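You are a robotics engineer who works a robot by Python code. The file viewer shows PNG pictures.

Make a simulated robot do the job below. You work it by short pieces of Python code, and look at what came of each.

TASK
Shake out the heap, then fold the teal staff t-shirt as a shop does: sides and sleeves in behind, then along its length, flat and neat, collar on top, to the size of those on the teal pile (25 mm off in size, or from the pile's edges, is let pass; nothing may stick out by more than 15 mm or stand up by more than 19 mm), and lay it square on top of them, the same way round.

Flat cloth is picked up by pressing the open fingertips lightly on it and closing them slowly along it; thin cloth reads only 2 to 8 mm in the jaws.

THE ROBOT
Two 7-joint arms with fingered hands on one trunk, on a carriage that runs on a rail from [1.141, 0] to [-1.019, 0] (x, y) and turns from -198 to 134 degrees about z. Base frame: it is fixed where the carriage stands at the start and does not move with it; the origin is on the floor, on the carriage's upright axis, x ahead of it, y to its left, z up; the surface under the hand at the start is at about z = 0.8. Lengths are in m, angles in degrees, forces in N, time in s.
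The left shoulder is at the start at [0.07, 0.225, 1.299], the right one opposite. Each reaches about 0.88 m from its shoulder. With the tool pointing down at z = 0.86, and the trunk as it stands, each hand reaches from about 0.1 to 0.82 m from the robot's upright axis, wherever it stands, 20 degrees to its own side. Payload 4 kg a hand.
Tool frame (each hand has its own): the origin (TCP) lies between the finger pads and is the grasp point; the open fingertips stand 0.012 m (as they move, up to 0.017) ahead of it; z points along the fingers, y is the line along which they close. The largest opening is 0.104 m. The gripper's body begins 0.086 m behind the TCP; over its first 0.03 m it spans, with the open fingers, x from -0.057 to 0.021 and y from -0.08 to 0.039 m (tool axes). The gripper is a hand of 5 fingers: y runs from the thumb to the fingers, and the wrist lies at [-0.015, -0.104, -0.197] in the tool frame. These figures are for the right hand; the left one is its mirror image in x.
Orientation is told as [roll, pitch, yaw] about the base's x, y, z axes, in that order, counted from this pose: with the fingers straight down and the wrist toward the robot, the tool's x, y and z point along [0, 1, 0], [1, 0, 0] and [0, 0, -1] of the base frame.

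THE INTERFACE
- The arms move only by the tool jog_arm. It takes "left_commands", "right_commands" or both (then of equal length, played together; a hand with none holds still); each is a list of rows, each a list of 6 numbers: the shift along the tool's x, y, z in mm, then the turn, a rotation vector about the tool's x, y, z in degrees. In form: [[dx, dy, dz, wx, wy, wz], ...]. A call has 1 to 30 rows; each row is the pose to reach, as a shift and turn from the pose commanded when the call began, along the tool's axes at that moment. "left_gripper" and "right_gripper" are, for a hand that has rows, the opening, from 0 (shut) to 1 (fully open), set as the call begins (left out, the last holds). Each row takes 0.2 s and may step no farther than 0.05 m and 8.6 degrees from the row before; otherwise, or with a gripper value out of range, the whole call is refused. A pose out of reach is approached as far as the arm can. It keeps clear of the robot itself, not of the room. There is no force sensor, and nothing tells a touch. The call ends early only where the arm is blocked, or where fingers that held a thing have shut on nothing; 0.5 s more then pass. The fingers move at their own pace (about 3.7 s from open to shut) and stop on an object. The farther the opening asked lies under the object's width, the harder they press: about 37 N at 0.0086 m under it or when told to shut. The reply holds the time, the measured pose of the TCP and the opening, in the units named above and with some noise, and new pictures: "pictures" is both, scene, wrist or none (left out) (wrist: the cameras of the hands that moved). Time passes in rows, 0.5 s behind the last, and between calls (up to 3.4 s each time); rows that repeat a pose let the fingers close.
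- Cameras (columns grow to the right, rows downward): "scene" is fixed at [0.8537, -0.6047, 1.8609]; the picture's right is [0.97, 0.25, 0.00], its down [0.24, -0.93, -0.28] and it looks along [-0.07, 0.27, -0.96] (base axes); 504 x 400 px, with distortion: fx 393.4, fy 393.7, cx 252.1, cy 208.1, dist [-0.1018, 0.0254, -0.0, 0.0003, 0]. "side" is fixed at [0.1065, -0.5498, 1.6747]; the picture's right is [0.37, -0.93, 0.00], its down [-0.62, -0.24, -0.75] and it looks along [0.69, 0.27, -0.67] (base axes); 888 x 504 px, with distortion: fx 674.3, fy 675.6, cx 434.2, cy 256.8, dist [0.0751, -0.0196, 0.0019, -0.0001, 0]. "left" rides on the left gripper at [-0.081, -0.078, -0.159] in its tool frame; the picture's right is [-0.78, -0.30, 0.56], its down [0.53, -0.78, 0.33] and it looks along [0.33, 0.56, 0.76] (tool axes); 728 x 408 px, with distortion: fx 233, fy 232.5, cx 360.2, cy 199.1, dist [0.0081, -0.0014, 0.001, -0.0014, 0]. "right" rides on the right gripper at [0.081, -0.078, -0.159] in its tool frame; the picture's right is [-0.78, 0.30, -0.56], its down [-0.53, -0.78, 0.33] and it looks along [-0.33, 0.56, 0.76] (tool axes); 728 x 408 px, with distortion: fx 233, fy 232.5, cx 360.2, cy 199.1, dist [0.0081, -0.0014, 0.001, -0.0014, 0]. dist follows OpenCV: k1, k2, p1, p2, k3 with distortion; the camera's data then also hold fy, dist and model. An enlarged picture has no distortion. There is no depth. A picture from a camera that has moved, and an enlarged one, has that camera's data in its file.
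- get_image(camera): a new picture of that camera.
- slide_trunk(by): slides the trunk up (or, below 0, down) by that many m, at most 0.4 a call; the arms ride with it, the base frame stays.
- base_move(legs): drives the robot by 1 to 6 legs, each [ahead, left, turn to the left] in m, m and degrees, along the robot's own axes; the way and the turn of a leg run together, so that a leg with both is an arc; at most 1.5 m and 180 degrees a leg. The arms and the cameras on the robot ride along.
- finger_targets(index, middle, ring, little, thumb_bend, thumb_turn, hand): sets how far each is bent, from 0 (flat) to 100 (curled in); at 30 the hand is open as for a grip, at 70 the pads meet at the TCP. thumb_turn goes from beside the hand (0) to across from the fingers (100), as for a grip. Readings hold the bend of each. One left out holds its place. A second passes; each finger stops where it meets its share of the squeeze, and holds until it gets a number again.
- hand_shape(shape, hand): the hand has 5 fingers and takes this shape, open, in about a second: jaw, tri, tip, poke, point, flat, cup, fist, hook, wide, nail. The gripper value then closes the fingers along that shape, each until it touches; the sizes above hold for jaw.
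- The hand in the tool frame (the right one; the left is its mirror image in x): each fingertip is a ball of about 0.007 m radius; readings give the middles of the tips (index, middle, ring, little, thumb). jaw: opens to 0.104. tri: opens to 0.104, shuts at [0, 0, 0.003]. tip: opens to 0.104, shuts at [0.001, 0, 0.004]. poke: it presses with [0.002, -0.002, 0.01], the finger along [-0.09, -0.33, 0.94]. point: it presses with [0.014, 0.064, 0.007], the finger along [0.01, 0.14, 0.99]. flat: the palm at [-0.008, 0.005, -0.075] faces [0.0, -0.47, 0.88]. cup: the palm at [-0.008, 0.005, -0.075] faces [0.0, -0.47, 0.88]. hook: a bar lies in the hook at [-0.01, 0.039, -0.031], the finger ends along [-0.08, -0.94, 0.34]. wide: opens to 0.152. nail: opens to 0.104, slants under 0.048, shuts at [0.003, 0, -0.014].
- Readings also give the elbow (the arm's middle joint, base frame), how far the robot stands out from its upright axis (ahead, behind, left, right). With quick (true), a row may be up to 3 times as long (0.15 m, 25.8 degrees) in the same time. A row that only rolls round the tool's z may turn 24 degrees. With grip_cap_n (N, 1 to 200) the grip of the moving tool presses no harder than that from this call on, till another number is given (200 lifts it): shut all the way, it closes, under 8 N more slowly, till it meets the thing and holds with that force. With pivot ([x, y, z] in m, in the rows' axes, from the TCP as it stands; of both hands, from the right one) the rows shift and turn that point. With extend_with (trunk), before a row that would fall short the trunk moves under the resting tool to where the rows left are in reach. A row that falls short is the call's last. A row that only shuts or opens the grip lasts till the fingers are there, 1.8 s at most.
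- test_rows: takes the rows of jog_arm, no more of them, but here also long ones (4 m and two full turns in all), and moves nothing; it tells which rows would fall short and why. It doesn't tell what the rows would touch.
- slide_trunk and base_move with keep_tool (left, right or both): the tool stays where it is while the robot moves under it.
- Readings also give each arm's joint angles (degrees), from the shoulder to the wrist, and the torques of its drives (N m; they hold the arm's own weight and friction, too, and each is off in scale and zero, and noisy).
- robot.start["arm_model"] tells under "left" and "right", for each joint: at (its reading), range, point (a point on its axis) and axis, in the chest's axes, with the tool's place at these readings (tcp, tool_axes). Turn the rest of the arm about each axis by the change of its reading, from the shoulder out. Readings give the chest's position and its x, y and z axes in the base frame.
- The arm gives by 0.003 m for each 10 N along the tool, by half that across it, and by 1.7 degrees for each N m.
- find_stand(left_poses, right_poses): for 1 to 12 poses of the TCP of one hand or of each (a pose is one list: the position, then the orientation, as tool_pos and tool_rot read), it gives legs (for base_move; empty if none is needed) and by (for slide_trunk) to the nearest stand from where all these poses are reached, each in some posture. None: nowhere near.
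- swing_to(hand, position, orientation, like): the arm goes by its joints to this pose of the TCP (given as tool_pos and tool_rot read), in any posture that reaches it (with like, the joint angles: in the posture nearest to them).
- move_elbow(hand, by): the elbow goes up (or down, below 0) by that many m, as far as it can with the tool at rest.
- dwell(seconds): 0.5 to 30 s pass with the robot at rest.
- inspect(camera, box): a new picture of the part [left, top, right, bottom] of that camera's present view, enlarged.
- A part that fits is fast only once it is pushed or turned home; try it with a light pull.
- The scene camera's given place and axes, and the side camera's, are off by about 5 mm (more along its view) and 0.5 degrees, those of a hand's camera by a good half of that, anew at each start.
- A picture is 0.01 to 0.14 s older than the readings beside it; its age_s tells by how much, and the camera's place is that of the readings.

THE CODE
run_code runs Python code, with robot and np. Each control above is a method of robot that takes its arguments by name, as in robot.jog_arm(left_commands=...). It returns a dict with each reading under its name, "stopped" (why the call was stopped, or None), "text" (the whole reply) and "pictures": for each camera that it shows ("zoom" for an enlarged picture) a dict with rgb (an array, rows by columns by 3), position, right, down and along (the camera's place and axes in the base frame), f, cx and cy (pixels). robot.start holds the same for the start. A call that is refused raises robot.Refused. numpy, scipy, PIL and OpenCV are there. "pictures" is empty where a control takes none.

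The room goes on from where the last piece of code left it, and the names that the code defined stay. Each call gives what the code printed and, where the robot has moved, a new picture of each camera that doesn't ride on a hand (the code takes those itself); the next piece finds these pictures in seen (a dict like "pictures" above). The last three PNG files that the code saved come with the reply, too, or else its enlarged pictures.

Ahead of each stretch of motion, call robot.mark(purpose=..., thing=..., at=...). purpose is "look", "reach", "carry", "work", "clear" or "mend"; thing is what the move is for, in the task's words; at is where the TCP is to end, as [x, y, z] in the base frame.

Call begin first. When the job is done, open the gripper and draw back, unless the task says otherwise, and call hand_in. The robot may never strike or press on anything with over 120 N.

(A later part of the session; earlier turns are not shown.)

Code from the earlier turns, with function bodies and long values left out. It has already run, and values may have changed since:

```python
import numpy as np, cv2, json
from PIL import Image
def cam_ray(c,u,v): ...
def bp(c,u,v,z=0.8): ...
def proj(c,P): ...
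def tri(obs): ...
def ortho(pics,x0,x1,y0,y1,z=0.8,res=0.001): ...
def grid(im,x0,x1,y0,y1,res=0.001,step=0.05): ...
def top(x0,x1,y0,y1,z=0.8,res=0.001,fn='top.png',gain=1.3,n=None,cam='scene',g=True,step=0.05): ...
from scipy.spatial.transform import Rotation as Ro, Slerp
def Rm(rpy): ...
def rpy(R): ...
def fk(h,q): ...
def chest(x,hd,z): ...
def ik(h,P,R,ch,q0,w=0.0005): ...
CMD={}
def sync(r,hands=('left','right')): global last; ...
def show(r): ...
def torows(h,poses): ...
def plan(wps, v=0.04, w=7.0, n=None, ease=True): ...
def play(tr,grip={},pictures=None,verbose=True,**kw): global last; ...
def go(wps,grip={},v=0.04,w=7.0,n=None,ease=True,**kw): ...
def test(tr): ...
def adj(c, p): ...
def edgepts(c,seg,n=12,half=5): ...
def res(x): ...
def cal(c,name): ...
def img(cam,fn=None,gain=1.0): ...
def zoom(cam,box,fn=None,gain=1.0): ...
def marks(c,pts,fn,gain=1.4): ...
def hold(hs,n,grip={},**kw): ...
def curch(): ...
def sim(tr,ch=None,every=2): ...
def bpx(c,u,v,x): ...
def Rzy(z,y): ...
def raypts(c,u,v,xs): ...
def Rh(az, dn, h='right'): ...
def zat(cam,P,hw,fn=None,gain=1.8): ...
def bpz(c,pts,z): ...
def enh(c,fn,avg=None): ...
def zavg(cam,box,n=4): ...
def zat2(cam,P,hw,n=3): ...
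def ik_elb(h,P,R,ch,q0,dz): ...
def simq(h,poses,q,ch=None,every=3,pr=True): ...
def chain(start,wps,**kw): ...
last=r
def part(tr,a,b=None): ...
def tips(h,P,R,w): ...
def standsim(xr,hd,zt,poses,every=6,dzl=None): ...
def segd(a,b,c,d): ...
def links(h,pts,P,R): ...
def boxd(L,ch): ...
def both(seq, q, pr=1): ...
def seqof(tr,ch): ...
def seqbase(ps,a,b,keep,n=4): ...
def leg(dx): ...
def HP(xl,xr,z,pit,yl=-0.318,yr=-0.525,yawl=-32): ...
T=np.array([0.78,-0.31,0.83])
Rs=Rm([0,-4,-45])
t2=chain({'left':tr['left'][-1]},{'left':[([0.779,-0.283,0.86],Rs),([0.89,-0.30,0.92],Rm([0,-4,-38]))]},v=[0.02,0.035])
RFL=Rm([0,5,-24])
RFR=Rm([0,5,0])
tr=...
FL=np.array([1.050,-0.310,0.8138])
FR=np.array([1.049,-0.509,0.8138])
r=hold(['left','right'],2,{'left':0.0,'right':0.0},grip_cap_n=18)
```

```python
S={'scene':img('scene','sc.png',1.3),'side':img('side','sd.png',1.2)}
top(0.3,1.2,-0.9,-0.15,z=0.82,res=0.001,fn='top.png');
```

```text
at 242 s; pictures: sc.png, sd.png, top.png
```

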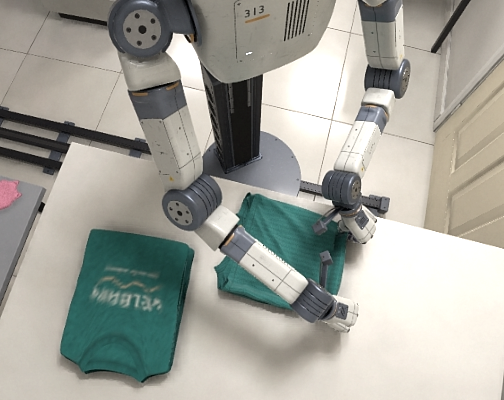

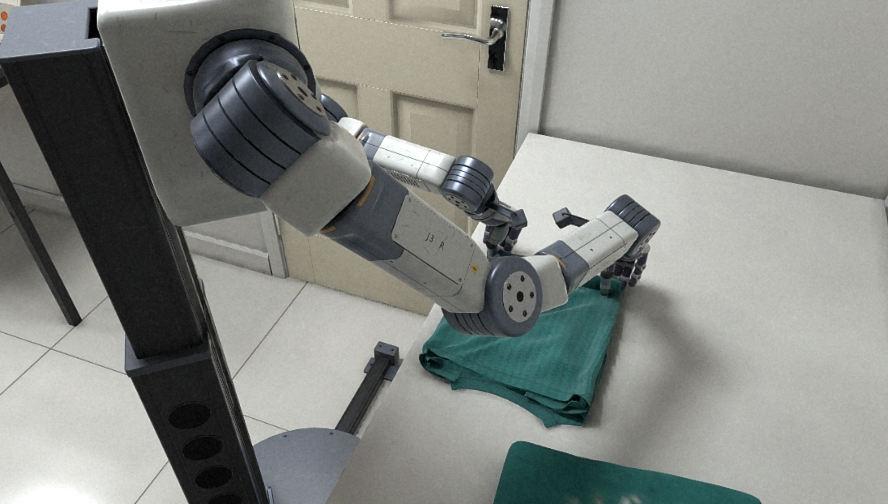

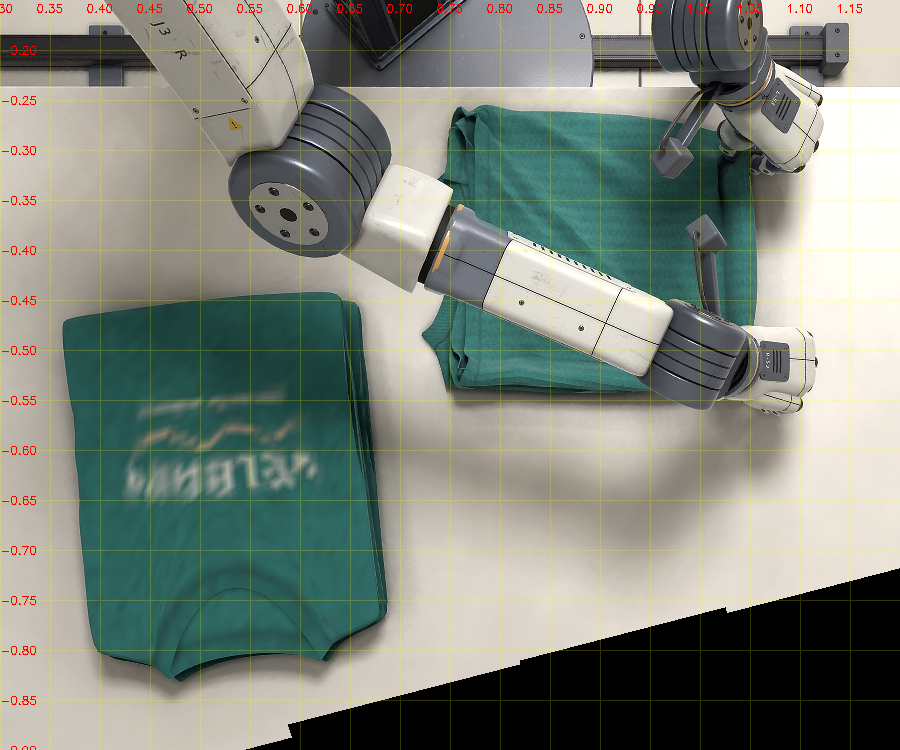

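```python
def Rz(a): return Ro.from_euler('z',a,degrees=True).as_matrix()
half=(CMD['left'][0]-CMD['right'][0])/2
def pair(mid,rot,pitch,dyl=-24,dyr=0,sep=1.0):
    mid=np.array(mid,float);d=Rz(rot)@half*sep
    return {'left':(mid+d,Rm([0,pitch,rot+dyl])),'right':(mid-d,Rm([0,pitch,rot+dyr]))}
def W(ps): return {h:[p[h] for p in ps] for h in ('left','right')}
q0={h:np.array(last[h+'_joint angles']) for h in ('left','right')}
for cz,dz in [(1.34,0),(1.44,0.1)]:
    print('---- chest',cz)
    st=pair([1.0495,-0.4095,0.8138+dz],0,5)
    trA=chain(st,W([pair([1.03,-0.41,0.93+dz*0.6],0,-5),pair([1.0,-0.42,1.08],-4,-20,-22,-1),pair([1.01,-0.44,1.19],-18,-32,-20,-2),pair([1.05,-0.47,1.24],-48,-45,-16,-4)]),v=0.035,w=5)
    ch=chest(0.6876,-50.2,cz)
    q=both(seqof(trA,ch),q0,2)
    ps={h:trA[h][-1] for h in trA}
    sb=seqbase(ps,(0.6876,-50.2,cz),(0.457,-83.3,cz),False,2)
    print([ (s[1]['left'][0].round(3),s[1]['right'][0].round(3)) for s in sb])
    trB=chain(sb[-1][1],W([pair([0.555,-0.83,1.235],-81,-55,-14,-4),pair([0.555,-0.83,1.175],-81,-55,-14,-4),pair([0.5155,-0.495,0.88],-83,-55,-14,-4)]),v=0.035,w=5)
    q=both(seqof(trB,sb[-1][0]),q,3)
print(robot.start['arm_model']['left'])
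```

```text
---- chest 1.34
0 x0.69  l [ 1.05 -0.31  0.83] e0.000 elb[1.04 0.05 1.03] body0.13 q4 96 q6 -88| r [ 1.05 -0.51  0.83] e0.000 elb[ 0.67 -0.4   1.09] body0.14 q4 57 q6 -53| arms0.03
2 x0.69  l [ 1.04 -0.31  0.89] e0.000 elb[1.04 0.05 1.03] body0.10 q4 106 q6 -97| r [ 1.04 -0.51  0.89] e0.000 elb[ 0.63 -0.41  1.08] body0.16 q4 73 q6 -57| arms0.04
4 x0.69  l [ 1.03 -0.31  0.95] e0.000 elb[1.04 0.03 1.03] body0.08 q4 114 q6 -107| r [ 1.02 -0.51  0.95] e0.000 elb[ 0.6  -0.42  1.08] body0.18 q4 86 q6 -60| arms0.04
6 x0.69  l [ 1.01 -0.31  1.02] e0.000 elb[1.01 0.01 1.03] body0.06 q4 121 q6 -113| r [ 1.01 -0.51  1.02] e0.000 elb[ 0.57 -0.43  1.09] body0.19 q4 98 q6 -61| arms0.05
8 x0.69  l [ 1.01 -0.32  1.08] e0.000 elb[ 0.97 -0.02  1.02] body0.04 q4 124 q6 -113| r [ 0.99 -0.52  1.08] e0.000 elb[ 0.55 -0.43  1.09] body0.19 q4 106 q6 -61| arms0.05
10 x0.69  l [ 1.02 -0.33  1.15] e0.000 elb[ 0.99 -0.04  1.04] body0.04 q4 129 q6 -113| r [ 0.98 -0.53  1.15] e0.000 elb[ 0.55 -0.43  1.1 ] body0.19 q4 114 q6 -64| arms0.05
12 x0.69  l [ 1.04 -0.35  1.19] e0.000 elb[ 1.02 -0.05  1.05] body0.05 q4 132 q6 -108| r [ 0.98 -0.53  1.19] e0.000 elb[ 0.56 -0.43  1.09] body0.18 q4 119 q6 -65| arms0.05
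14 x0.69  l [ 1.06 -0.36  1.21] e0.000 elb[ 1.04 -0.04  1.06] body0.07 q4 133 q6 -100| r [ 0.98 -0.54  1.21] e0.000 elb[ 0.58 -0.42  1.08] body0.16 q4 124 q6 -69| arms0.04
16 x0.69  l [ 1.08 -0.38  1.23] e0.000 elb[ 1.07 -0.03  1.06] body0.08 q4 133 q6 -90| r [ 0.98 -0.54  1.23] e0.000 elb[ 0.6  -0.4   1.07] body0.13 q4 127 q6 -73| arms0.03
18 x0.69  l [ 1.11 -0.39  1.24] e0.000 elb[ 1.09 -0.    1.07] body0.11 q4 130 q6 -78| r [ 0.98 -0.54  1.24] e0.000 elb[ 0.62 -0.39  1.06] body0.11 q4 128 q6 -76| arms0.03
20 x0.69  l [ 1.12 -0.4   1.24] e0.000 elb[1.11 0.01 1.08] body0.12 q4 127 q6 -69| r [ 0.98 -0.54  1.24] e0.000 elb[ 0.63 -0.37  1.06] body0.10 q4 127 q6 -77| arms0.03
[(array([ 0.876, -0.511,  1.24 ]), array([ 0.696, -0.596,  1.24 ])), (array([ 0.602, -0.577,  1.24 ]), array([ 0.406, -0.607,  1.24 ]))]
0 x0.46  l [ 0.61 -0.6   1.24] e0.000 elb[ 0.81 -0.23  1.08] body0.14 q4 123 q6 -65| r [ 0.41 -0.63  1.24] e0.000 elb[ 0.21 -0.29  1.06] body0.11 q4 122 q6 -73| arms0.03
3 x0.46  l [ 0.64 -0.73  1.24] e0.000 elb[ 0.8  -0.28  1.12] body0.17 q4 95 q6 -45| r [ 0.44 -0.76  1.24] e0.000 elb[ 0.24 -0.34  1.1 ] body0.14 q4 93 q6 -53| arms0.03
6 x0.46  l [ 0.65 -0.81  1.24] e0.000 elb[ 0.78 -0.31  1.15] body0.17 q4 74 q6 -29| r [ 0.45 -0.84  1.24] e0.000 elb[ 0.27 -0.37  1.14] body0.14 q4 72 q6 -38| arms0.03
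9 x0.46  l [ 0.65 -0.81  1.18] e0.000 elb[ 0.76 -0.29  1.12] body0.15 q4 69 q6 -19| r [ 0.46 -0.85  1.18] e0.000 elb[ 0.28 -0.35  1.12] body0.13 q4 66 q6 -29| arms0.03
12 x0.46  l [ 0.65 -0.8   1.1 ] e0.000 elb[ 0.74 -0.27  1.09] body0.13 q4 65 q6 -10| r [ 0.45 -0.83  1.1 ] e0.000 elb[ 0.29 -0.32  1.09] body0.11 q4 63 q6 -21| arms0.03
15 x0.46  l [ 0.65 -0.75  1.03] e0.000 elb[ 0.72 -0.22  1.05] body0.12 q4 68 q6 -3| r [ 0.45 -0.78  1.03] e0.000 elb[ 0.29 -0.27  1.05] body0.10 q4 66 q6 -20| arms0.03
18 x0.46  l [ 0.64 -0.68  0.96] e0.000 elb[ 0.7  -0.14  1.01] body0.12 q4 76 q6 3| r [ 0.44 -0.71  0.96] e0.000 elb[ 0.26 -0.2   1.02] body0.12 q4 74 q6 -26| arms0.03
21 x0.46  l [ 0.63 -0.57  0.91] e0.000 elb[ 0.68 -0.04  1.  ] body0.11 q4 86 q6 10| r [ 0.43 -0.6   0.91] e0.000 elb[ 0.22 -0.12  1.  ] body0.14 q4 84 q6 -34| arms0.03
24 x0.46  l [ 0.61 -0.48  0.88] e0.000 elb[0.67 0.04 1.01] body0.09 q4 92 q6 18| r [ 0.42 -0.51  0.88] e0.000 elb[ 0.19 -0.06  1.01] body0.12 q4 90 q6 -42| arms0.03
---- chest 1.44
0 x0.69  l [ 1.05 -0.31  0.93] e0.000 elb[1.04 0.05 1.13] body0.13 q4 97 q6 -88| r [ 1.05 -0.51  0.93] e0.000 elb[ 0.66 -0.4   1.18] body0.14 q4 58 q6 -53| arms0.03
2 x0.69  l [ 1.03 -0.31  0.99] e0.000 elb[1.03 0.05 1.13] body0.10 q4 106 q6 -97| r [ 1.03 -0.51  0.99] e0.000 elb[ 0.61 -0.41  1.18] body0.17 q4 76 q6 -54| arms0.04
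4 x0.69  l [ 1.01 -0.32  1.05] e0.000 elb[1.03 0.03 1.13] body0.08 q4 112 q6 -105| r [ 1.   -0.51  1.05] e0.000 elb[ 0.56 -0.41  1.17] body0.18 q4 91 q6 -51| arms0.05
6 x0.69  l [ 1.01 -0.32  1.1 ] e0.000 elb[1.04 0.02 1.14] body0.06 q4 118 q6 -109| r [ 0.99 -0.52  1.1 ] e0.000 elb[ 0.53 -0.4   1.17] body0.18 q4 101 q6 -49| arms0.05
8 x0.69  l [ 1.03 -0.34  1.17] e0.000 elb[1.07 0.   1.16] body0.06 q4 124 q6 -108| r [ 0.98 -0.53  1.17] e0.000 elb[ 0.53 -0.39  1.16] body0.17 q4 110 q6 -51| arms0.05
10 x0.69  l [ 1.05 -0.35  1.2 ] e0.000 elb[1.1  0.01 1.17] body0.07 q4 127 q6 -100| r [ 0.98 -0.53  1.2 ] e0.000 elb[ 0.54 -0.36  1.14] body0.14 q4 117 q6 -53| arms0.04
12 x0.69  l [ 1.07 -0.37  1.22] e0.000 elb[1.13 0.03 1.19] body0.08 q4 128 q6 -89| r [ 0.98 -0.54  1.22] e0.000 elb[ 0.56 -0.33  1.13] body0.11 q4 121 q6 -56| arms0.04
14 x0.69  l [ 1.1  -0.38  1.23] e0.000 elb[1.16 0.05 1.21] body0.11 q4 127 q6 -76| r [ 0.98 -0.54  1.23] e0.000 elb[ 0.59 -0.29  1.11] body0.08 q4 123 q6 -56| arms0.03
16 x0.69  l [ 1.12 -0.4   1.24] e0.000 elb[1.17 0.07 1.23] body0.14 q4 124 q6 -62| r [ 0.98 -0.54  1.24] e0.000 elb[ 0.61 -0.25  1.11] body0.06 q4 123 q6 -54| arms0.03
17 x0.69  l [ 1.12 -0.4   1.24] e0.000 elb[1.18 0.08 1.23] body0.14 q4 122 q6 -58| r [ 0.98 -0.54  1.24] e0.000 elb[ 0.62 -0.24  1.11] body0.06 q4 122 q6 -53| arms0.03
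[(array([ 0.876, -0.511,  1.24 ]), array([ 0.696, -0.596,  1.24 ])), (array([ 0.602, -0.577,  1.24 ]), array([ 0.406, -0.607,  1.24 ]))]
0 x0.46  l [ 0.61 -0.6   1.24] e0.000 elb[ 0.9  -0.21  1.24] body0.16 q4 118 q6 -55| r [ 0.41 -0.63  1.24] e0.000 elb[ 0.27 -0.18  1.11] body0.07 q4 118 q6 -51| arms0.03
3 x0.46  l [ 0.64 -0.73  1.24] e0.000 elb[ 0.87 -0.26  1.25] body0.21 q4 89 q6 -36| r [ 0.44 -0.76  1.24] e0.000 elb[ 0.3  -0.27  1.16] body0.10 q4 88 q6 -35| arms0.03
6 x0.46  l [ 0.65 -0.81  1.24] e0.000 elb[ 0.82 -0.3   1.25] body0.19 q4 68 q6 -22| r [ 0.45 -0.84  1.24] e0.000 elb[ 0.33 -0.32  1.2 ] body0.10 q4 65 q6 -19| arms0.03
9 x0.46  l [ 0.65 -0.81  1.18] e0.000 elb[ 0.75 -0.28  1.21] body0.14 q4 57 q6 -9| r [ 0.46 -0.85  1.18] e0.000 elb[ 0.34 -0.31  1.2 ] body0.10 q4 54 q6 -9| arms0.03
12 x0.46  l [ 0.65 -0.8   1.1 ] e0.000 elb[ 0.77 -0.28  1.21] body0.15 q4 47 q6 -19| r [ 0.45 -0.83  1.1 ] e0.000 elb[ 0.3  -0.32  1.19] body0.11 q4 43 q6 -22| arms0.03
15 x0.46  l [ 0.65 -0.75  1.03] e0.000 elb[ 0.77 -0.26  1.19] body0.15 q4 45 q6 -28| r [ 0.45 -0.78  1.03] e0.000 elb[ 0.28 -0.3   1.17] body0.11 q4 42 q6 -31| arms0.03
18 x0.46  l [ 0.64 -0.68  0.96] e0.000 elb[ 0.78 -0.21  1.16] body0.15 q4 51 q6 -36| r [ 0.44 -0.71  0.96] e0.000 elb[ 0.26 -0.24  1.13] body0.11 q4 48 q6 -38| arms0.03
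21 x0.46  l [ 0.63 -0.57  0.91] e0.000 elb[ 0.8  -0.14  1.13] body0.17 q4 59 q6 -45| r [ 0.43 -0.6   0.91] e0.000 elb[ 0.23 -0.16  1.11] body0.14 q4 57 q6 -45| arms0.03
24 x0.46  l [ 0.61 -0.48  0.88] e0.000 elb[ 0.81 -0.08  1.12] body0.19 q4 65 q6 -52| r [ 0.42 -0.51  0.88] e0.000 elb[ 0.21 -0.1   1.1 ] body0.12 q4 63 q6 -53| arms0.03
{'at': [79.01, 8.99, -93.86, 113.11, 41.81, -97.99, 102.44], 'range': [[-66.0, 170.0], [-23.0, 147.0], [-147.0, 147.0], [2.0, 144.0], [-164.0, 164.0], [-115.0, 115.0], [-172.0, 172.0]], 'point': [[0.07, 0.155, 0.0], [0.07, 0.225, 0.0], [0.1689, 0.2409, -0.0192], [0.4024, 0.2584, -0.0659], [0.3956, 0.1544, -0.0716], [0.3409, -0.0562, -0.0747], [0.3739, -0.0562, -0.1186]], 'axis': [[0.0, -1.0, 0.0], [0.1906, 0.0, 0.9817], [-0.9696, -0.1563, 0.1883], [-0.2005, 0.0665, -0.9774], [0.2516, 0.9677, 0.0142], [-0.7806, 0.2116, -0.588], [-0.6015, 0.001, 0.7989]], 'slides': [False, False, False, False, False, False, False], 'tcp': [0.4453, -0.0715, -0.2719], 'tool_axes': [[-0.0026, 1.0, -0.0032], [1.0, 0.0026, -0.0004], [-0.0004, -0.0032, -1.0]]}
at 242 s; pictures: none, as the robot has not moved
```

```python
trA=plan(W([pair([1.05,-0.41,0.90],0,-8),pair([1.045,-0.425,1.04],-2,-32,-21,0,1.01),pair([1.045,-0.45,1.17],-14,-48,-17,1,1.02),pair([1.085,-0.50,1.245],-48,-55,-12,3,1.02)]),v=[0.022,0.03,0.03,0.03],w=4.5)
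ch=curch()
q=both(seqof(trA,ch),q0,2)
print(len(trA['left']))
r=test(trA)
```

```text
0 x0.69  l [ 1.05 -0.31  0.82] e0.000 elb[1.04 0.06 1.03] body0.13 q4 95 q6 -86| r [ 1.05 -0.51  0.82] e0.000 elb[ 0.67 -0.4   1.09] body0.14 q4 55 q6 -52| arms0.03
2 x0.69  l [ 1.05 -0.31  0.86] e0.000 elb[1.04 0.06 1.03] body0.11 q4 102 q6 -92| r [ 1.05 -0.51  0.86] e0.000 elb[ 0.64 -0.4   1.08] body0.15 q4 66 q6 -52| arms0.04
4 x0.69  l [ 1.05 -0.31  0.91] e0.000 elb[1.04 0.05 1.03] body0.10 q4 108 q6 -97| r [ 1.05 -0.51  0.91] e0.000 elb[ 0.62 -0.41  1.08] body0.16 q4 76 q6 -51| arms0.04
6 x0.69  l [ 1.05 -0.31  0.96] e0.000 elb[1.05 0.04 1.03] body0.09 q4 113 q6 -103| r [ 1.05 -0.51  0.96] e0.000 elb[ 0.59 -0.41  1.07] body0.17 q4 84 q6 -48| arms0.05
8 x0.69  l [ 1.05 -0.32  1.01] e0.000 elb[1.05 0.02 1.04] body0.07 q4 116 q6 -109| r [ 1.04 -0.52  1.01] e0.000 elb[ 0.57 -0.41  1.07] body0.18 q4 90 q6 -45| arms0.05
10 x0.69  l [ 1.05 -0.33  1.06] e0.000 elb[1.06 0.   1.05] body0.07 q4 119 q6 -112| r [ 1.04 -0.53  1.06] e0.000 elb[ 0.56 -0.41  1.07] body0.18 q4 97 q6 -42| arms0.06
12 x0.69  l [ 1.06 -0.34  1.13] e0.000 elb[ 1.08 -0.02  1.07] body0.07 q4 124 q6 -112| r [ 1.03 -0.54  1.13] e0.000 elb[ 0.55 -0.4   1.07] body0.18 q4 104 q6 -41| arms0.06
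14 x0.69  l [ 1.07 -0.35  1.17] e0.000 elb[ 1.1  -0.03  1.09] body0.08 q4 126 q6 -107| r [ 1.02 -0.55  1.17] e0.000 elb[ 0.56 -0.39  1.06] body0.16 q4 109 q6 -40| arms0.05
16 x0.69  l [ 1.09 -0.37  1.2 ] e0.000 elb[ 1.13 -0.01  1.11] body0.09 q4 128 q6 -98| r [ 1.02 -0.56  1.2 ] e0.000 elb[ 0.59 -0.37  1.05] body0.14 q4 114 q6 -46| arms0.05
18 x0.69  l [ 1.11 -0.39  1.23] e0.000 elb[1.16 0.01 1.13] body0.12 q4 128 q6 -86| r [ 1.01 -0.56  1.23] e0.000 elb[ 0.63 -0.34  1.04] body0.11 q4 118 q6 -50| arms0.04
20 x0.69  l [ 1.14 -0.42  1.24] e0.000 elb[1.18 0.03 1.15] body0.15 q4 124 q6 -71| r [ 1.01 -0.57  1.24] e0.000 elb[ 0.66 -0.31  1.03] body0.09 q4 120 q6 -51| arms0.04
22 x0.69  l [ 1.16 -0.43  1.25] e0.000 elb[1.19 0.04 1.16] body0.17 q4 120 q6 -60| r [ 1.01 -0.57  1.25] e0.000 elb[ 0.68 -0.28  1.03] body0.08 q4 120 q6 -50| arms0.04
23
every row is in reach
left fingertips at the last pose, as now bent (base frame): [[1.159, -0.437, 1.243], [1.173, -0.429, 1.241], [1.186, -0.418, 1.244], [1.195, -0.403, 1.253], [1.157, -0.425, 1.226]]
right fingertips at the last pose, as now bent (base frame): [[1.016, -0.567, 1.243], [1.004, -0.58, 1.243], [0.991, -0.587, 1.244], [0.973, -0.592, 1.253], [1.003, -0.562, 1.227]]
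at 245 s; pictures: scene, side
```

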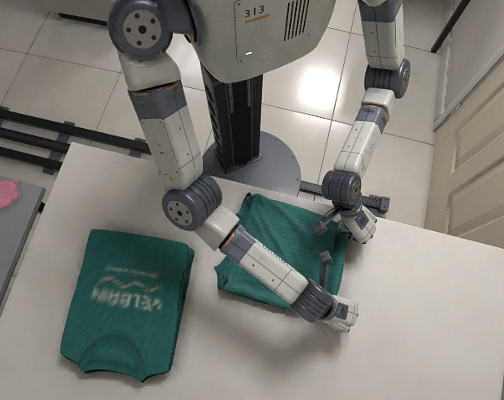

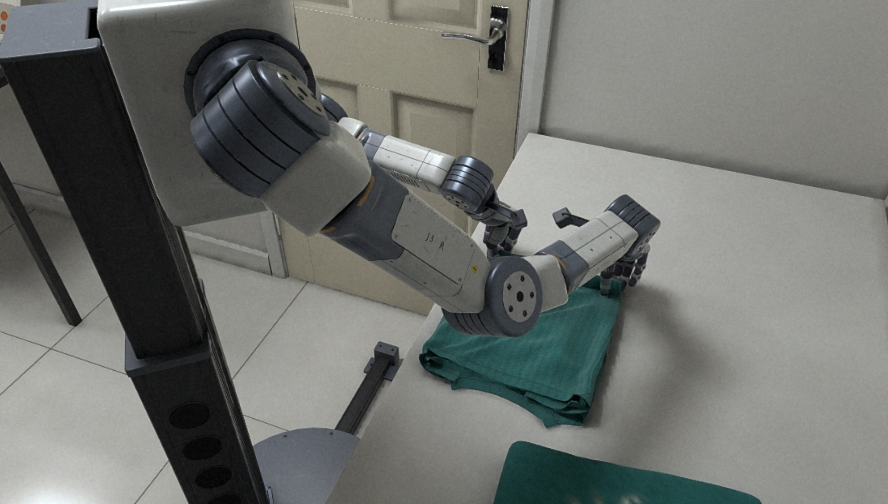

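```python
robot.mark(purpose='carry',thing='folded teal t-shirt',at=[0.515,-0.495,0.88])
r=play({h:trA[h][:6] for h in trA},pictures='wrist')
print(r['left_fingertips'],r['right_fingertips'])
a=img('left');b=img('right')
Image.fromarray(np.clip(np.vstack([a['rgb'],b['rgb']])*1.5,0,255).astype(np.uint8)).save('w.png')
zat('side',[0.95,-0.42,0.87],170,'z1.png',1.5);
```

```text
t 247.3 stopped None base [0.6876, 0.0027, -50.2] chest z 1.3401
  left [1.0515, -0.312, 0.9305] [0.1, -13.4, -23.8] w 0.0 elb [1.046, 0.049, 1.032] q [19.6, 16.7, -59.4, 110.7, -25.3, -100.4, 78.8]
  right [1.0495, -0.5109, 0.931] [0.0, -13.5, -0.4] w 0.0 elb [0.604, -0.407, 1.074] q [32.4, 19.1, -36.6, 80.5, 52.4, -50.2, -25.3]
[[-0.0052, -0.0004, 0.003], [0.011, 0.0002, 0.0045], [0.0281, -0.0002, -0.0002], [0.0431, 0.0025, -0.012], [-0.0004, -0.0189, 0.0031]] [[0.0047, 0.0019, 0.0042], [-0.0093, 0.0026, 0.0053], [-0.0271, -0.0002, -0.0001], [-0.0433, 0.0026, -0.0114], [-0.0018, -0.0182, 0.0026]]
at 248 s; pictures: scene, side, w.png, z1.png
```

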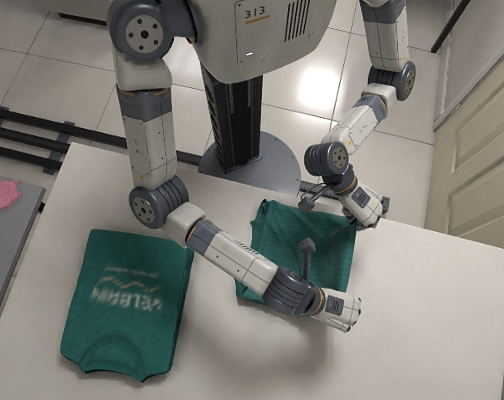

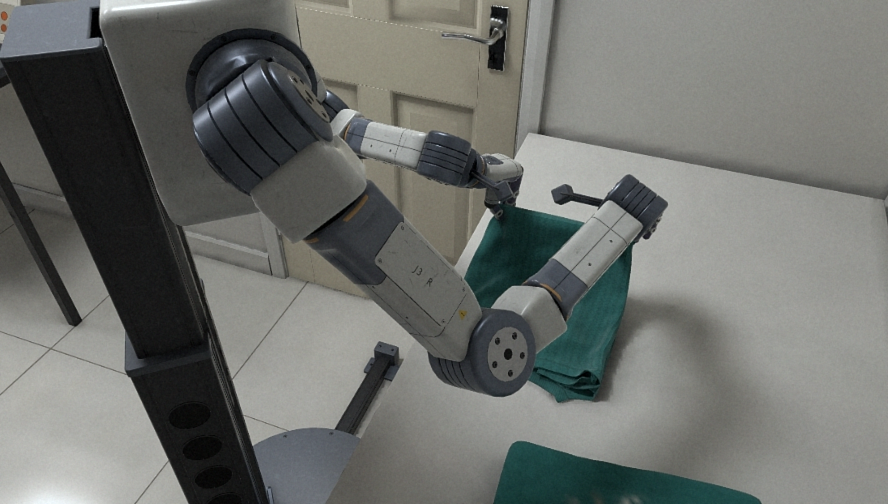

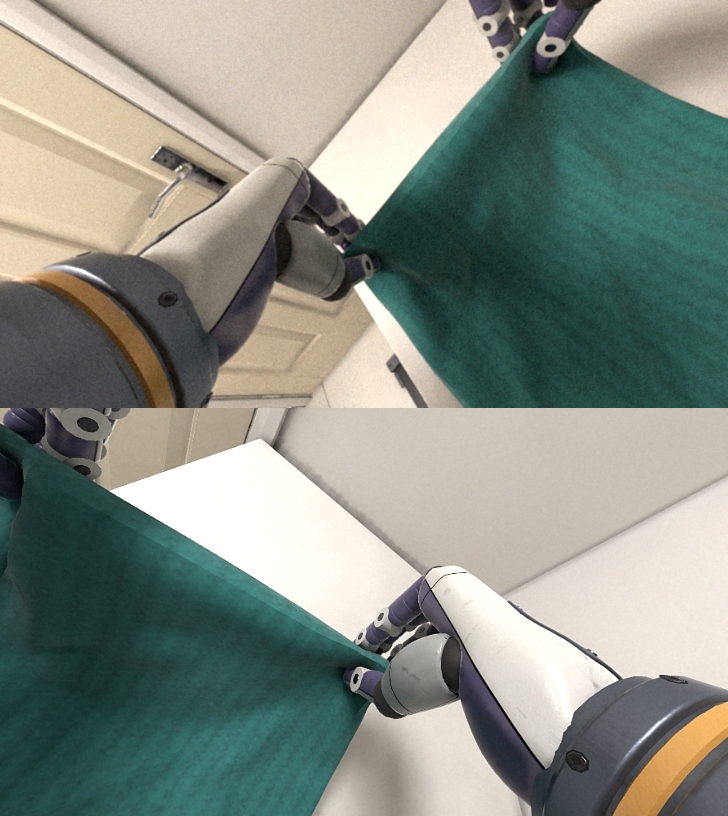

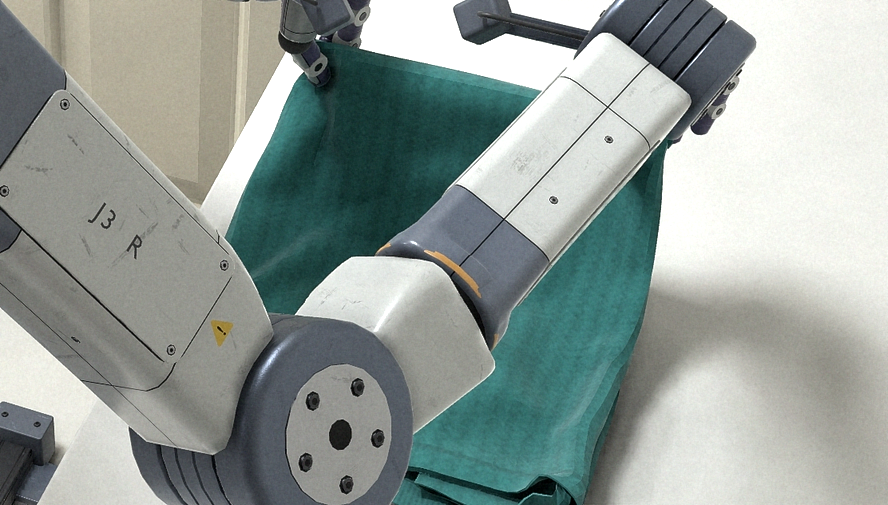

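```python
r=play({h:trA[h][6:] for h in trA},pictures='wrist')
print(r['left_fingertips'],r['right_fingertips'])
a=img('left');b=img('right')
Image.fromarray(np.clip(np.vstack([a['rgb'],b['rgb']])*1.5,0,255).astype(np.uint8)).save('w.png')
zat('side',[1.08,-0.5,1.05],190,'z1.png',1.5);
```

```text
t 251.3 stopped None base [0.6876, 0.0028, -50.2] chest z 1.3399
  left [1.1628, -0.4324, 1.2441] [-0.5, -54.9, -59.4] w 0.0 elb [1.163, 0.033, 1.124] q [41.2, 30.6, -44.8, 119.8, -14.3, -58.1, 56.1]
  right [1.0108, -0.5669, 1.2443] [-0.4, -54.8, -44.6] w 0.0 elb [0.6319, -0.348, 1.042] q [25.1, 8.0, -19.5, 119.9, -12.1, -52.9, 22.1]
[[-0.0056, 0.001, 0.0044], [0.0119, 0.0009, 0.0051], [0.0281, -0.0002, -0.0002], [0.0431, 0.0025, -0.012], [-0.0014, -0.0181, 0.0029]] [[0.0047, 0.0019, 0.0042], [-0.0101, 0.0041, 0.0059], [-0.0279, 0.0016, 0.0012], [-0.0433, 0.0026, -0.0114], [-0.0027, -0.017, 0.0027]]
at 252 s; pictures: scene, side, w.png, z1.png
```

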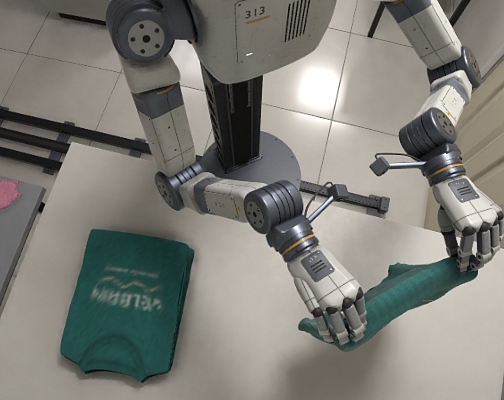

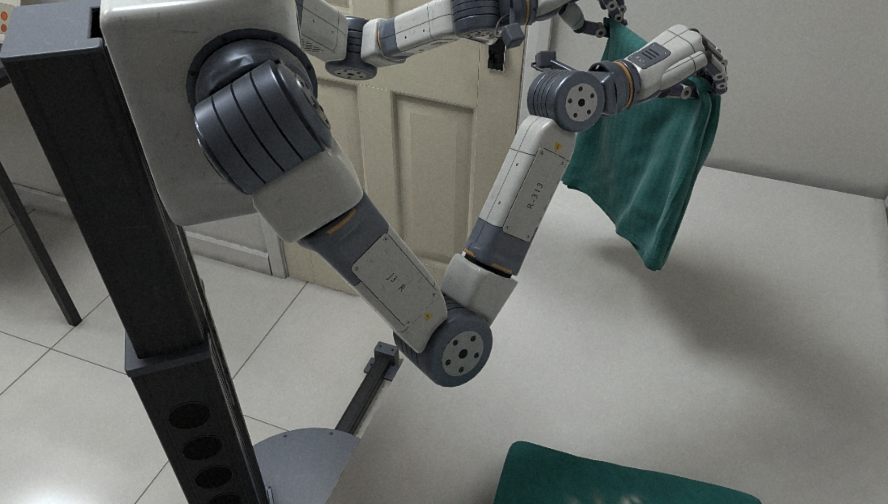

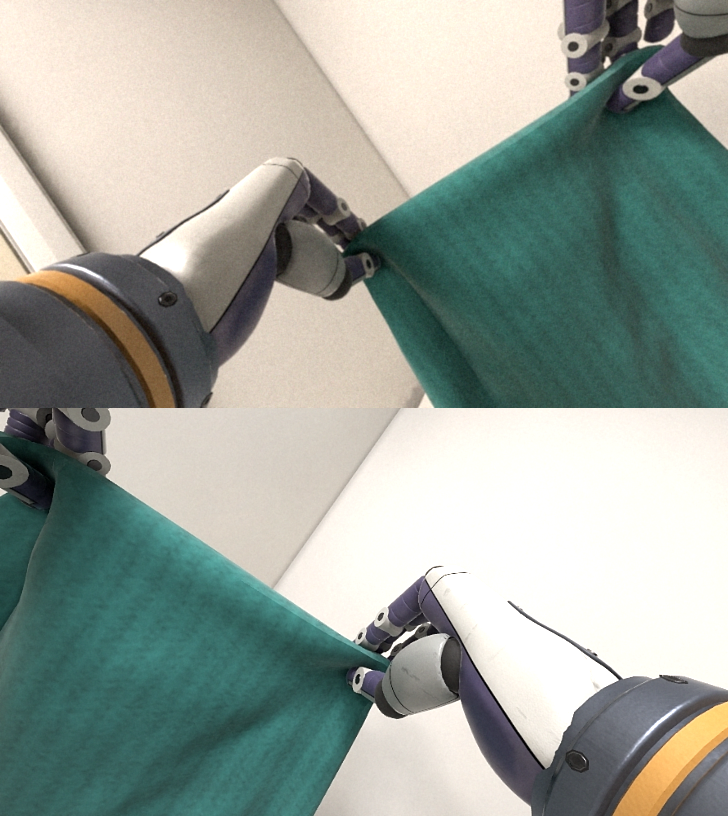

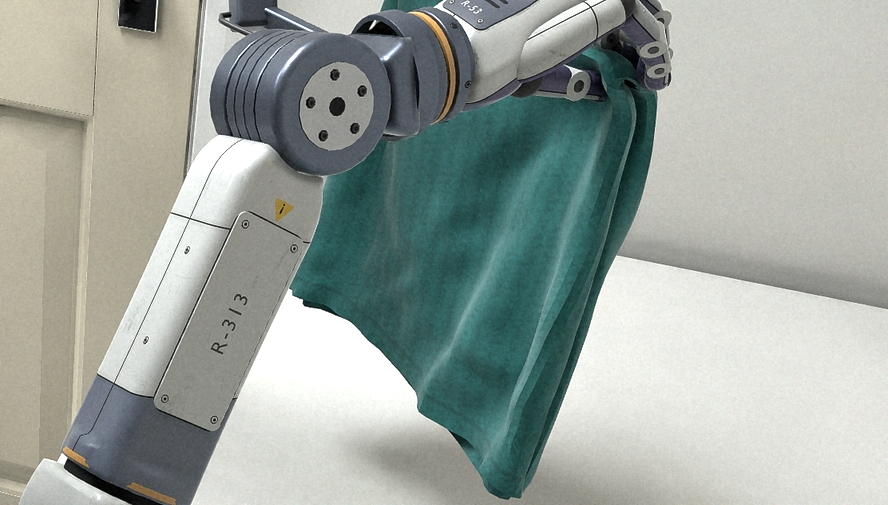

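```python
zs=zoom('scene',[280,230,490,380],'z2.png',1.7)
zd=zoom('side',[540,140,740,290],'z1.png',1.6)
print(zs['rgb'].shape,zd['rgb'].shape)
```

```text
(396, 504, 3) (505, 888, 3)
at 253 s; pictures: z2.png, z1.png
```

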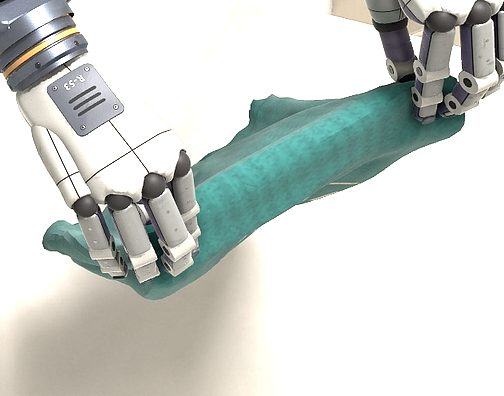

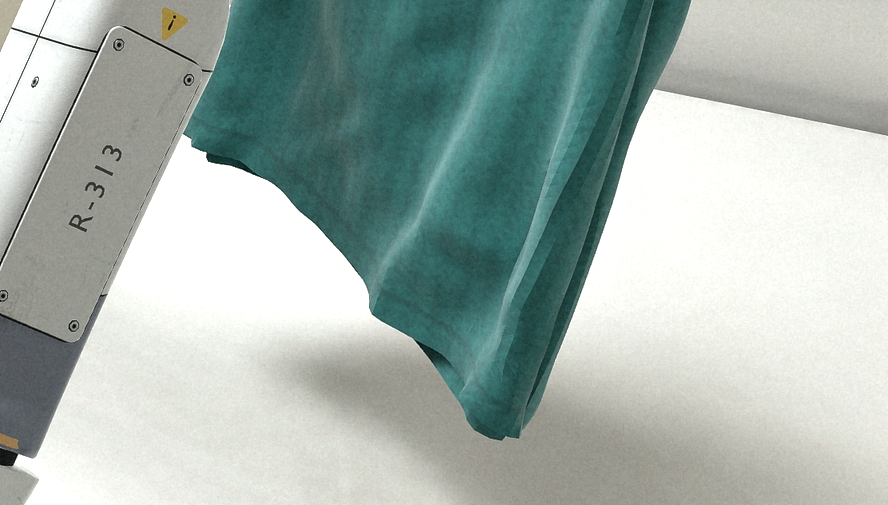

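```python
print(tri([(zs,46,238),(zd,497,438)]))
print(tri([(zs,272,96),(zd,208,160)]))
print(tri([(zs,250,101),(zd,192,146)]))
print(tri([(zs,250,101),(zd,208,160)]))
print(tri([(zs,200,160),(zd,372,312)]))
```

```text
(array([ 0.96154457, -0.57813935,  0.94690134]), [np.float64(0.00036966095828914634), np.float64(0.0003696609582891983)])
(array([ 1.16341475, -0.38683805,  0.9251627 ]), [np.float64(0.0092422729472031), np.float64(0.009242272947203171)])
(array([ 1.13560828, -0.39185789,  0.9487736 ]), [np.float64(0.001928582474703305), np.float64(0.0019285824747030667)])
(array([ 1.13712412, -0.39602244,  0.94225769]), [np.float64(0.003579472756716778), np.float64(0.0035794727567167546)])
(array([ 1.10692321, -0.48081511,  0.89426053]), [np.float64(0.02303936381995655), np.float64(0.023039363819956856)])
at 253 s; pictures: none, as the robot has not moved
```

```python
print(last['t'],last['robot x, y, heading'],last['left_tool_pos'],last['right_tool_pos'])
x0,_,hd0=last['robot x, y, heading']
if abs(x0-0.6876)<0.01:
    turn=-83.3-hd0;beta=np.radians(180-(hd0+turn/2));D=(x0-0.457)/np.sinc(np.radians(turn/2)/np.pi)
    robot.mark(purpose='carry',thing='folded teal t-shirt',at=[0.515,-0.495,0.88])
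    r=robot.base_move(legs=[[float(D*np.cos(beta)),float(D*np.sin(beta)),float(turn)]]);sync(r);show(r);print(r['text'][:300])
```

```text
251.3 [0.6876, 0.0028, -50.2] [1.1628, -0.4324, 1.2441] [1.0108, -0.5669, 1.2443]
t 255.2 stopped None base [0.4589, -0.0035, -83.3] chest z 1.3399
  left [0.6181, -0.6205, 1.2446] [-0.4, -54.9, -92.8] w 0.0 elb [0.875, -0.232, 1.123] q [41.2, 30.5, -44.8, 119.9, -14.3, -58.2, 56.1]
  right [0.417, -0.6501, 1.2446] [0.1, -54.8, -78.6] w 0.0 elb [0.225, -0.259, 1.042] q [25.1, 7.6, -19.4, 119.9, -12.5, -53.1, 22.2]
t: 255.2
left_tool_pos: [0.6181, -0.6205, 1.2446]
left_tool_rot: [-0.4, -54.9, -92.8]
left_grip_width: 0.0
left_shape: jaw
left_bend: [71.0, 71.0, 72.0, 72.0, 62.0, 100.0]
left_fingertips: [[-0.0056, 0.001, 0.0044], [0.0122, 0.0, 0.0047], [0.0281, -0.0002, -0.0002], [0.0431, 0.0025, -0.012], [-0.001
at 255 s; pictures: scene, side
```

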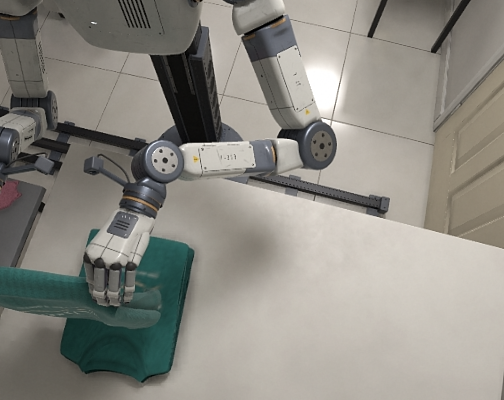

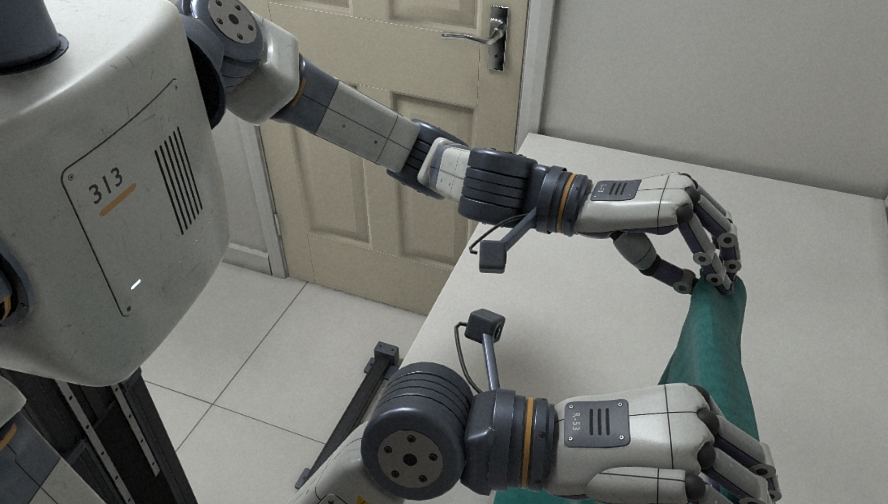

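```python
zs=zoom('scene',[0,220,210,390],'z2.png',1.9)
a=img('left');b=img('right')
Image.fromarray(np.clip(np.vstack([a['rgb'],b['rgb']])*1.5,0,255).astype(np.uint8)).save('w.png')
zs2=zoom('scene',[95,265,185,340],'z1.png',2.2)
print(last['left_fingertips'],last['right_fingertips'])
for P in [(0.64,-0.62,0.945),(0.64,-0.62,0.915),(0.59,-0.63,0.915)]: print(P,proj(zs2,P))
```

```text
[[-0.0056, 0.001, 0.0044], [0.0122, 0.0, 0.0047], [0.0281, -0.0002, -0.0002], [0.0431, 0.0025, -0.012], [-0.0017, -0.0187, 0.0023]] [[0.0047, 0.0019, 0.0042], [-0.0098, 0.0029, 0.0062], [-0.0279, 0.0016, 0.0012], [-0.0433, 0.0026, -0.0114], [-0.0041, -0.0169, 0.0021]]
(0.64, -0.62, 0.945) [[352.65850191 219.80410374]]
(0.64, -0.62, 0.915) [[367.37407378 222.44391497]]
(0.59, -0.63, 0.915) [[257.79704437 215.99955234]]
at 257 s; pictures: z2.png, w.png, z1.png
```

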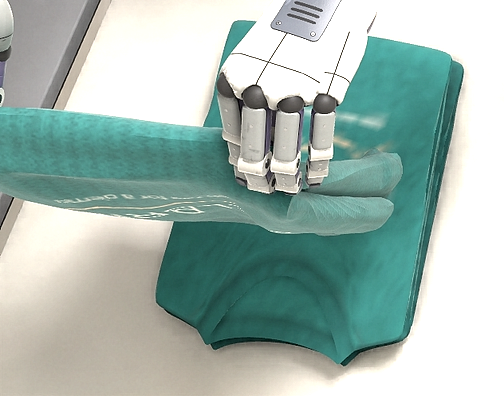

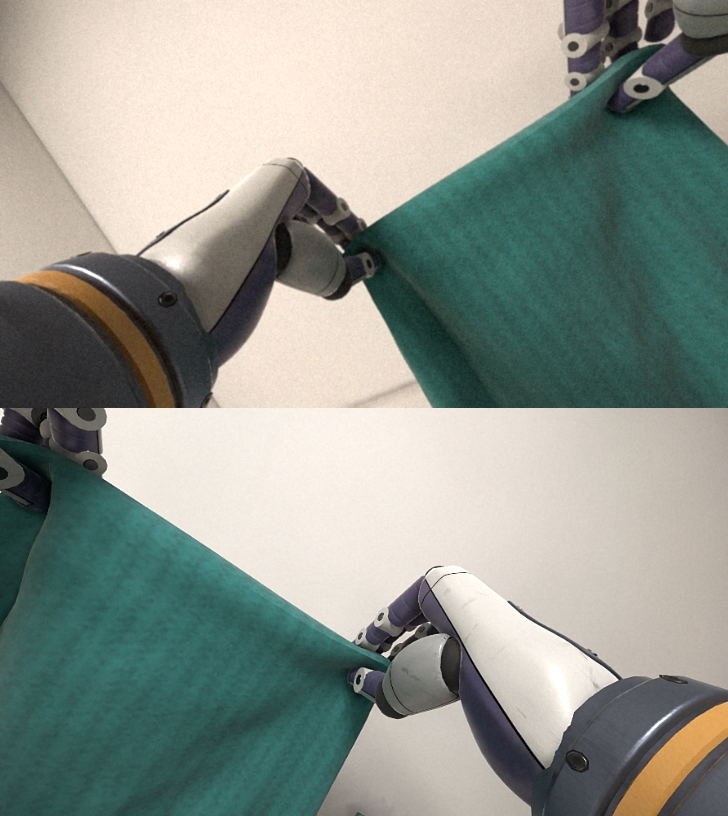

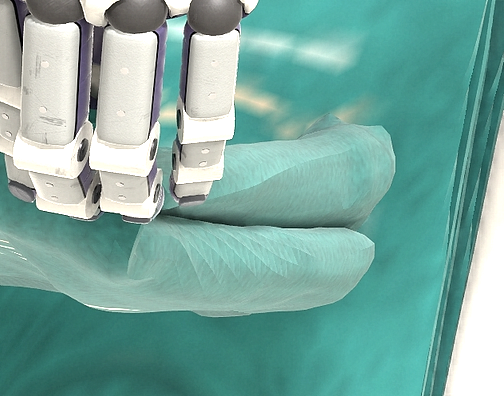

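```python
O=np.array([0.512,-0.465,0.852]);U=np.array([0.117,-0.993,0]);U/=np.linalg.norm(U);Lt=np.array([-U[1],U[0],0])
def sh(s,h,l=0.004): return O+s*U+l*Lt+[0,0,h]
def sl(P): P=np.array(P,float);d=P-O[:len(P)];return np.array([d@U[:len(P)],d@Lt[:len(P)]]).round(3)
def pp(s,h,pitch=-55,l=0.004,rot=-83,sep=1.025): return pair(sh(s,h,l),rot,pitch,-10,3,sep)
trB=plan(W([pp(0.33,0.385),pp(0.405,0.35),pp(0.39,0.325),pp(0.31,0.287),pp(0.195,0.18),pp(0.08,0.072)]),v=[0.032,0.026,0.015,0.024,0.026,0.024],w=4.5)
q0={h:np.array(last[h+'_joint angles']) for h in ('left','right')}
q=both(seqof(trB,curch()),q0,3)
print(len(trB['left']))
for a,b in zip(trB['left'],trB['right']): m=(a[0]+b[0])/2;print(sl(m),round(m[2]-0.852,3),end='; ')
r=test(trB)
```

```text
0 x0.46  l [ 0.62 -0.64  1.24] e0.000 elb[ 0.87 -0.24  1.13] body0.17 q4 117 q6 -56| r [ 0.42 -0.66  1.24] e0.000 elb[ 0.23 -0.27  1.05] body0.11 q4 117 q6 -52| arms0.04
3 x0.46  l [ 0.65 -0.73  1.24] e0.000 elb[ 0.86 -0.27  1.15] body0.20 q4 97 q6 -43| r [ 0.44 -0.75  1.24] e0.000 elb[ 0.26 -0.31  1.08] body0.12 q4 97 q6 -43| arms0.04
6 x0.46  l [ 0.66 -0.81  1.23] e0.000 elb[ 0.82 -0.31  1.17] body0.20 q4 74 q6 -30| r [ 0.46 -0.83  1.23] e0.000 elb[ 0.28 -0.35  1.12] body0.13 q4 74 q6 -31| arms0.04
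9 x0.46  l [ 0.66 -0.85  1.19] e0.000 elb[ 0.78 -0.33  1.18] body0.18 q4 57 q6 -18| r [ 0.46 -0.88  1.19] e0.000 elb[ 0.31 -0.37  1.14] body0.13 q4 56 q6 -18| arms0.04
12 x0.46  l [ 0.66 -0.81  1.16] e0.000 elb[ 0.8  -0.29  1.13] body0.17 q4 69 q6 -22| r [ 0.46 -0.83  1.16] e0.000 elb[ 0.3  -0.33  1.1 ] body0.11 q4 69 q6 -21| arms0.04
15 x0.46  l [ 0.65 -0.74  1.13] e0.000 elb[ 0.81 -0.24  1.09] body0.17 q4 85 q6 -27| r [ 0.45 -0.77  1.13] e0.000 elb[ 0.28 -0.27  1.05] body0.10 q4 84 q6 -24| arms0.04
18 x0.46  l [ 0.65 -0.69  1.08] e0.000 elb[ 0.8  -0.18  1.05] body0.16 q4 92 q6 -26| r [ 0.44 -0.71  1.08] e0.000 elb[ 0.28 -0.21  1.02] body0.10 q4 92 q6 -19| arms0.04
21 x0.46  l [ 0.64 -0.64  1.02] e0.000 elb[ 0.78 -0.12  1.02] body0.14 q4 96 q6 -20| r [ 0.44 -0.66  1.02] e0.000 elb[ 0.3  -0.14  1.01] body0.09 q4 95 q6 -11| arms0.04
24 x0.46  l [ 0.63 -0.58  0.97] e0.000 elb[ 0.71 -0.05  1.  ] body0.13 q4 97 q6 -7| r [ 0.43 -0.61  0.97] e0.000 elb[ 0.32 -0.08  1.01] body0.04 q4 96 q6 -1| arms0.04
27 x0.46  l [ 0.63 -0.54  0.93] e0.000 elb[ 0.77 -0.02  1.01] body0.15 q4 96 q6 -21| r [ 0.42 -0.56  0.93] e0.000 elb[ 0.33 -0.03  1.02] body0.01 q4 95 q6 10| arms0.04
28 x0.46  l [ 0.63 -0.53  0.92] e0.000 elb[ 0.77 -0.02  1.01] body0.16 q4 96 q6 -22| r [ 0.42 -0.56  0.92] e0.000 elb[ 0.34 -0.03  1.02] body0.00 q4 95 q6 12| arms0.04
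29
[ 0.185 -0.012] 0.393; [ 0.213 -0.008] 0.392; [ 0.245 -0.003] 0.391; [0.275 0.   ] 0.39; [0.303 0.003] 0.388; [0.33  0.004] 0.385; [0.358 0.004] 0.379; [0.387 0.004] 0.367; [0.404 0.004] 0.354; [0.403 0.004] 0.342; [0.393 0.004] 0.329; [0.381 0.004] 0.318; [0.36  0.004] 0.309; [0.336 0.004] 0.299; [0.313 0.004] 0.289; [0.293 0.004] 0.275; [0.274 0.004] 0.259; [0.256 0.004] 0.242; [0.238 0.004] 0.223; [0.22  0.004] 0.205; [0.202 0.004] 0.187; [0.184 0.004] 0.17; [0.167 0.004] 0.154; [0.15  0.004] 0.138; [0.133 0.004] 0.122; [0.116 0.004] 0.106; [0.1   0.004] 0.09; [0.086 0.004] 0.078; [0.08  0.004] 0.072; every row is in reach
left fingertips at the last pose, as now bent (base frame): [[0.622, -0.535, 0.922], [0.64, -0.537, 0.921], [0.656, -0.533, 0.924], [0.671, -0.526, 0.932], [0.626, -0.524, 0.907]]
right fingertips at the last pose, as now bent (base frame): [[0.431, -0.559, 0.923], [0.417, -0.564, 0.923], [0.397, -0.562, 0.924], [0.381, -0.555, 0.933], [0.419, -0.548, 0.909]]
at 257 s; pictures: scene, side
```

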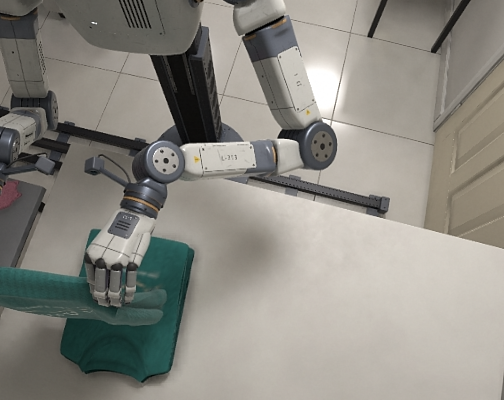

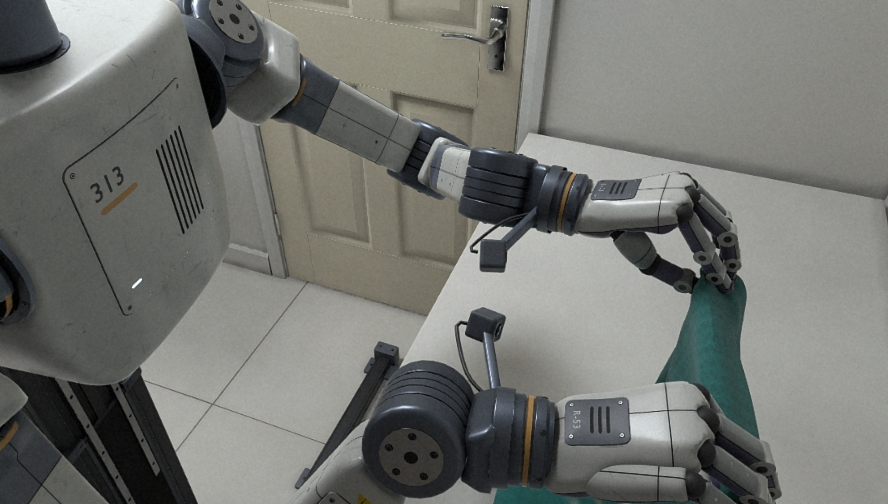

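```python
trB=plan(W([pp(0.33,0.385),pp(0.405,0.35),pp(0.39,0.325),pp(0.31,0.287,-53),pp(0.17,0.158,-46)]),v=[0.032,0.026,0.015,0.024,0.025],w=4.5)
q=both(seqof(trB,curch()),q0,6)
robot.mark(purpose='carry',thing='folded teal t-shirt',at=[0.516,-0.49,0.882])
r=play(trB)
print(r['left_fingertips'],r['right_fingertips'])
top(0.33,0.75,-0.88,-0.42,z=0.87,res=0.0006,fn='top.png',gain=1.7);
a=img('left');b=img('right')
Image.fromarray(np.clip(np.vstack([a['rgb'],b['rgb']])*1.5,0,255).astype(np.uint8)).save('w.png')
```

```text
0 x0.46  l [ 0.62 -0.64  1.24] e0.000 elb[ 0.87 -0.24  1.13] body0.17 q4 117 q6 -56| r [ 0.42 -0.66  1.24] e0.000 elb[ 0.23 -0.27  1.05] body0.11 q4 117 q6 -52| arms0.04
6 x0.46  l [ 0.66 -0.81  1.23] e0.000 elb[ 0.82 -0.31  1.17] body0.20 q4 75 q6 -30| r [ 0.46 -0.83  1.23] e0.000 elb[ 0.28 -0.35  1.12] body0.13 q4 74 q6 -31| arms0.04
12 x0.46  l [ 0.66 -0.81  1.16] e0.000 elb[ 0.8  -0.3   1.14] body0.18 q4 69 q6 -23| r [ 0.46 -0.84  1.16] e0.000 elb[ 0.29 -0.33  1.1 ] body0.12 q4 68 q6 -22| arms0.04
18 x0.46  l [ 0.65 -0.69  1.09] e0.000 elb[ 0.83 -0.2   1.08] body0.17 q4 95 q6 -34| r [ 0.44 -0.72  1.09] e0.000 elb[ 0.26 -0.23  1.03] body0.11 q4 94 q6 -30| arms0.04
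23 x0.46  l [ 0.64 -0.62  1.01] e0.000 elb[ 0.83 -0.14  1.04] body0.15 q4 100 q6 -34| r [ 0.43 -0.65  1.01] e0.000 elb[ 0.26 -0.15  1.  ] body0.11 q4 100 q6 -26| arms0.04
t 262.8 stopped None base [0.4588, -0.0035, -83.3] chest z 1.3402
  left [0.6387, -0.6213, 1.0094] [-0.1, -46.0, -92.8] w 0.0 elb [0.833, -0.137, 1.044] q [17.3, 24.5, -39.1, 100.4, -34.8, -34.2, 64.6]
  right [0.4359, -0.6452, 1.0105] [-0.2, -45.9, -79.7] w 0.0 elb [0.181, -0.194, 1.021] q [12.9, 14.5, -32.2, 100.0, -39.4, -36.6, 57.2]
[[-0.0056, 0.001, 0.0044], [0.0122, 0.0, 0.0047], [0.0281, -0.0002, -0.0002], [0.0431, 0.0025, -0.012], [-0.0017, -0.0187, 0.0023]] [[0.0047, 0.0019, 0.0042], [-0.0098, 0.0029, 0.0062], [-0.0279, 0.0016, 0.0012], [-0.0433, 0.0026, -0.0114], [-0.0042, -0.0168, 0.0032]]
at 264 s; pictures: scene, side, top.png, w.png
```

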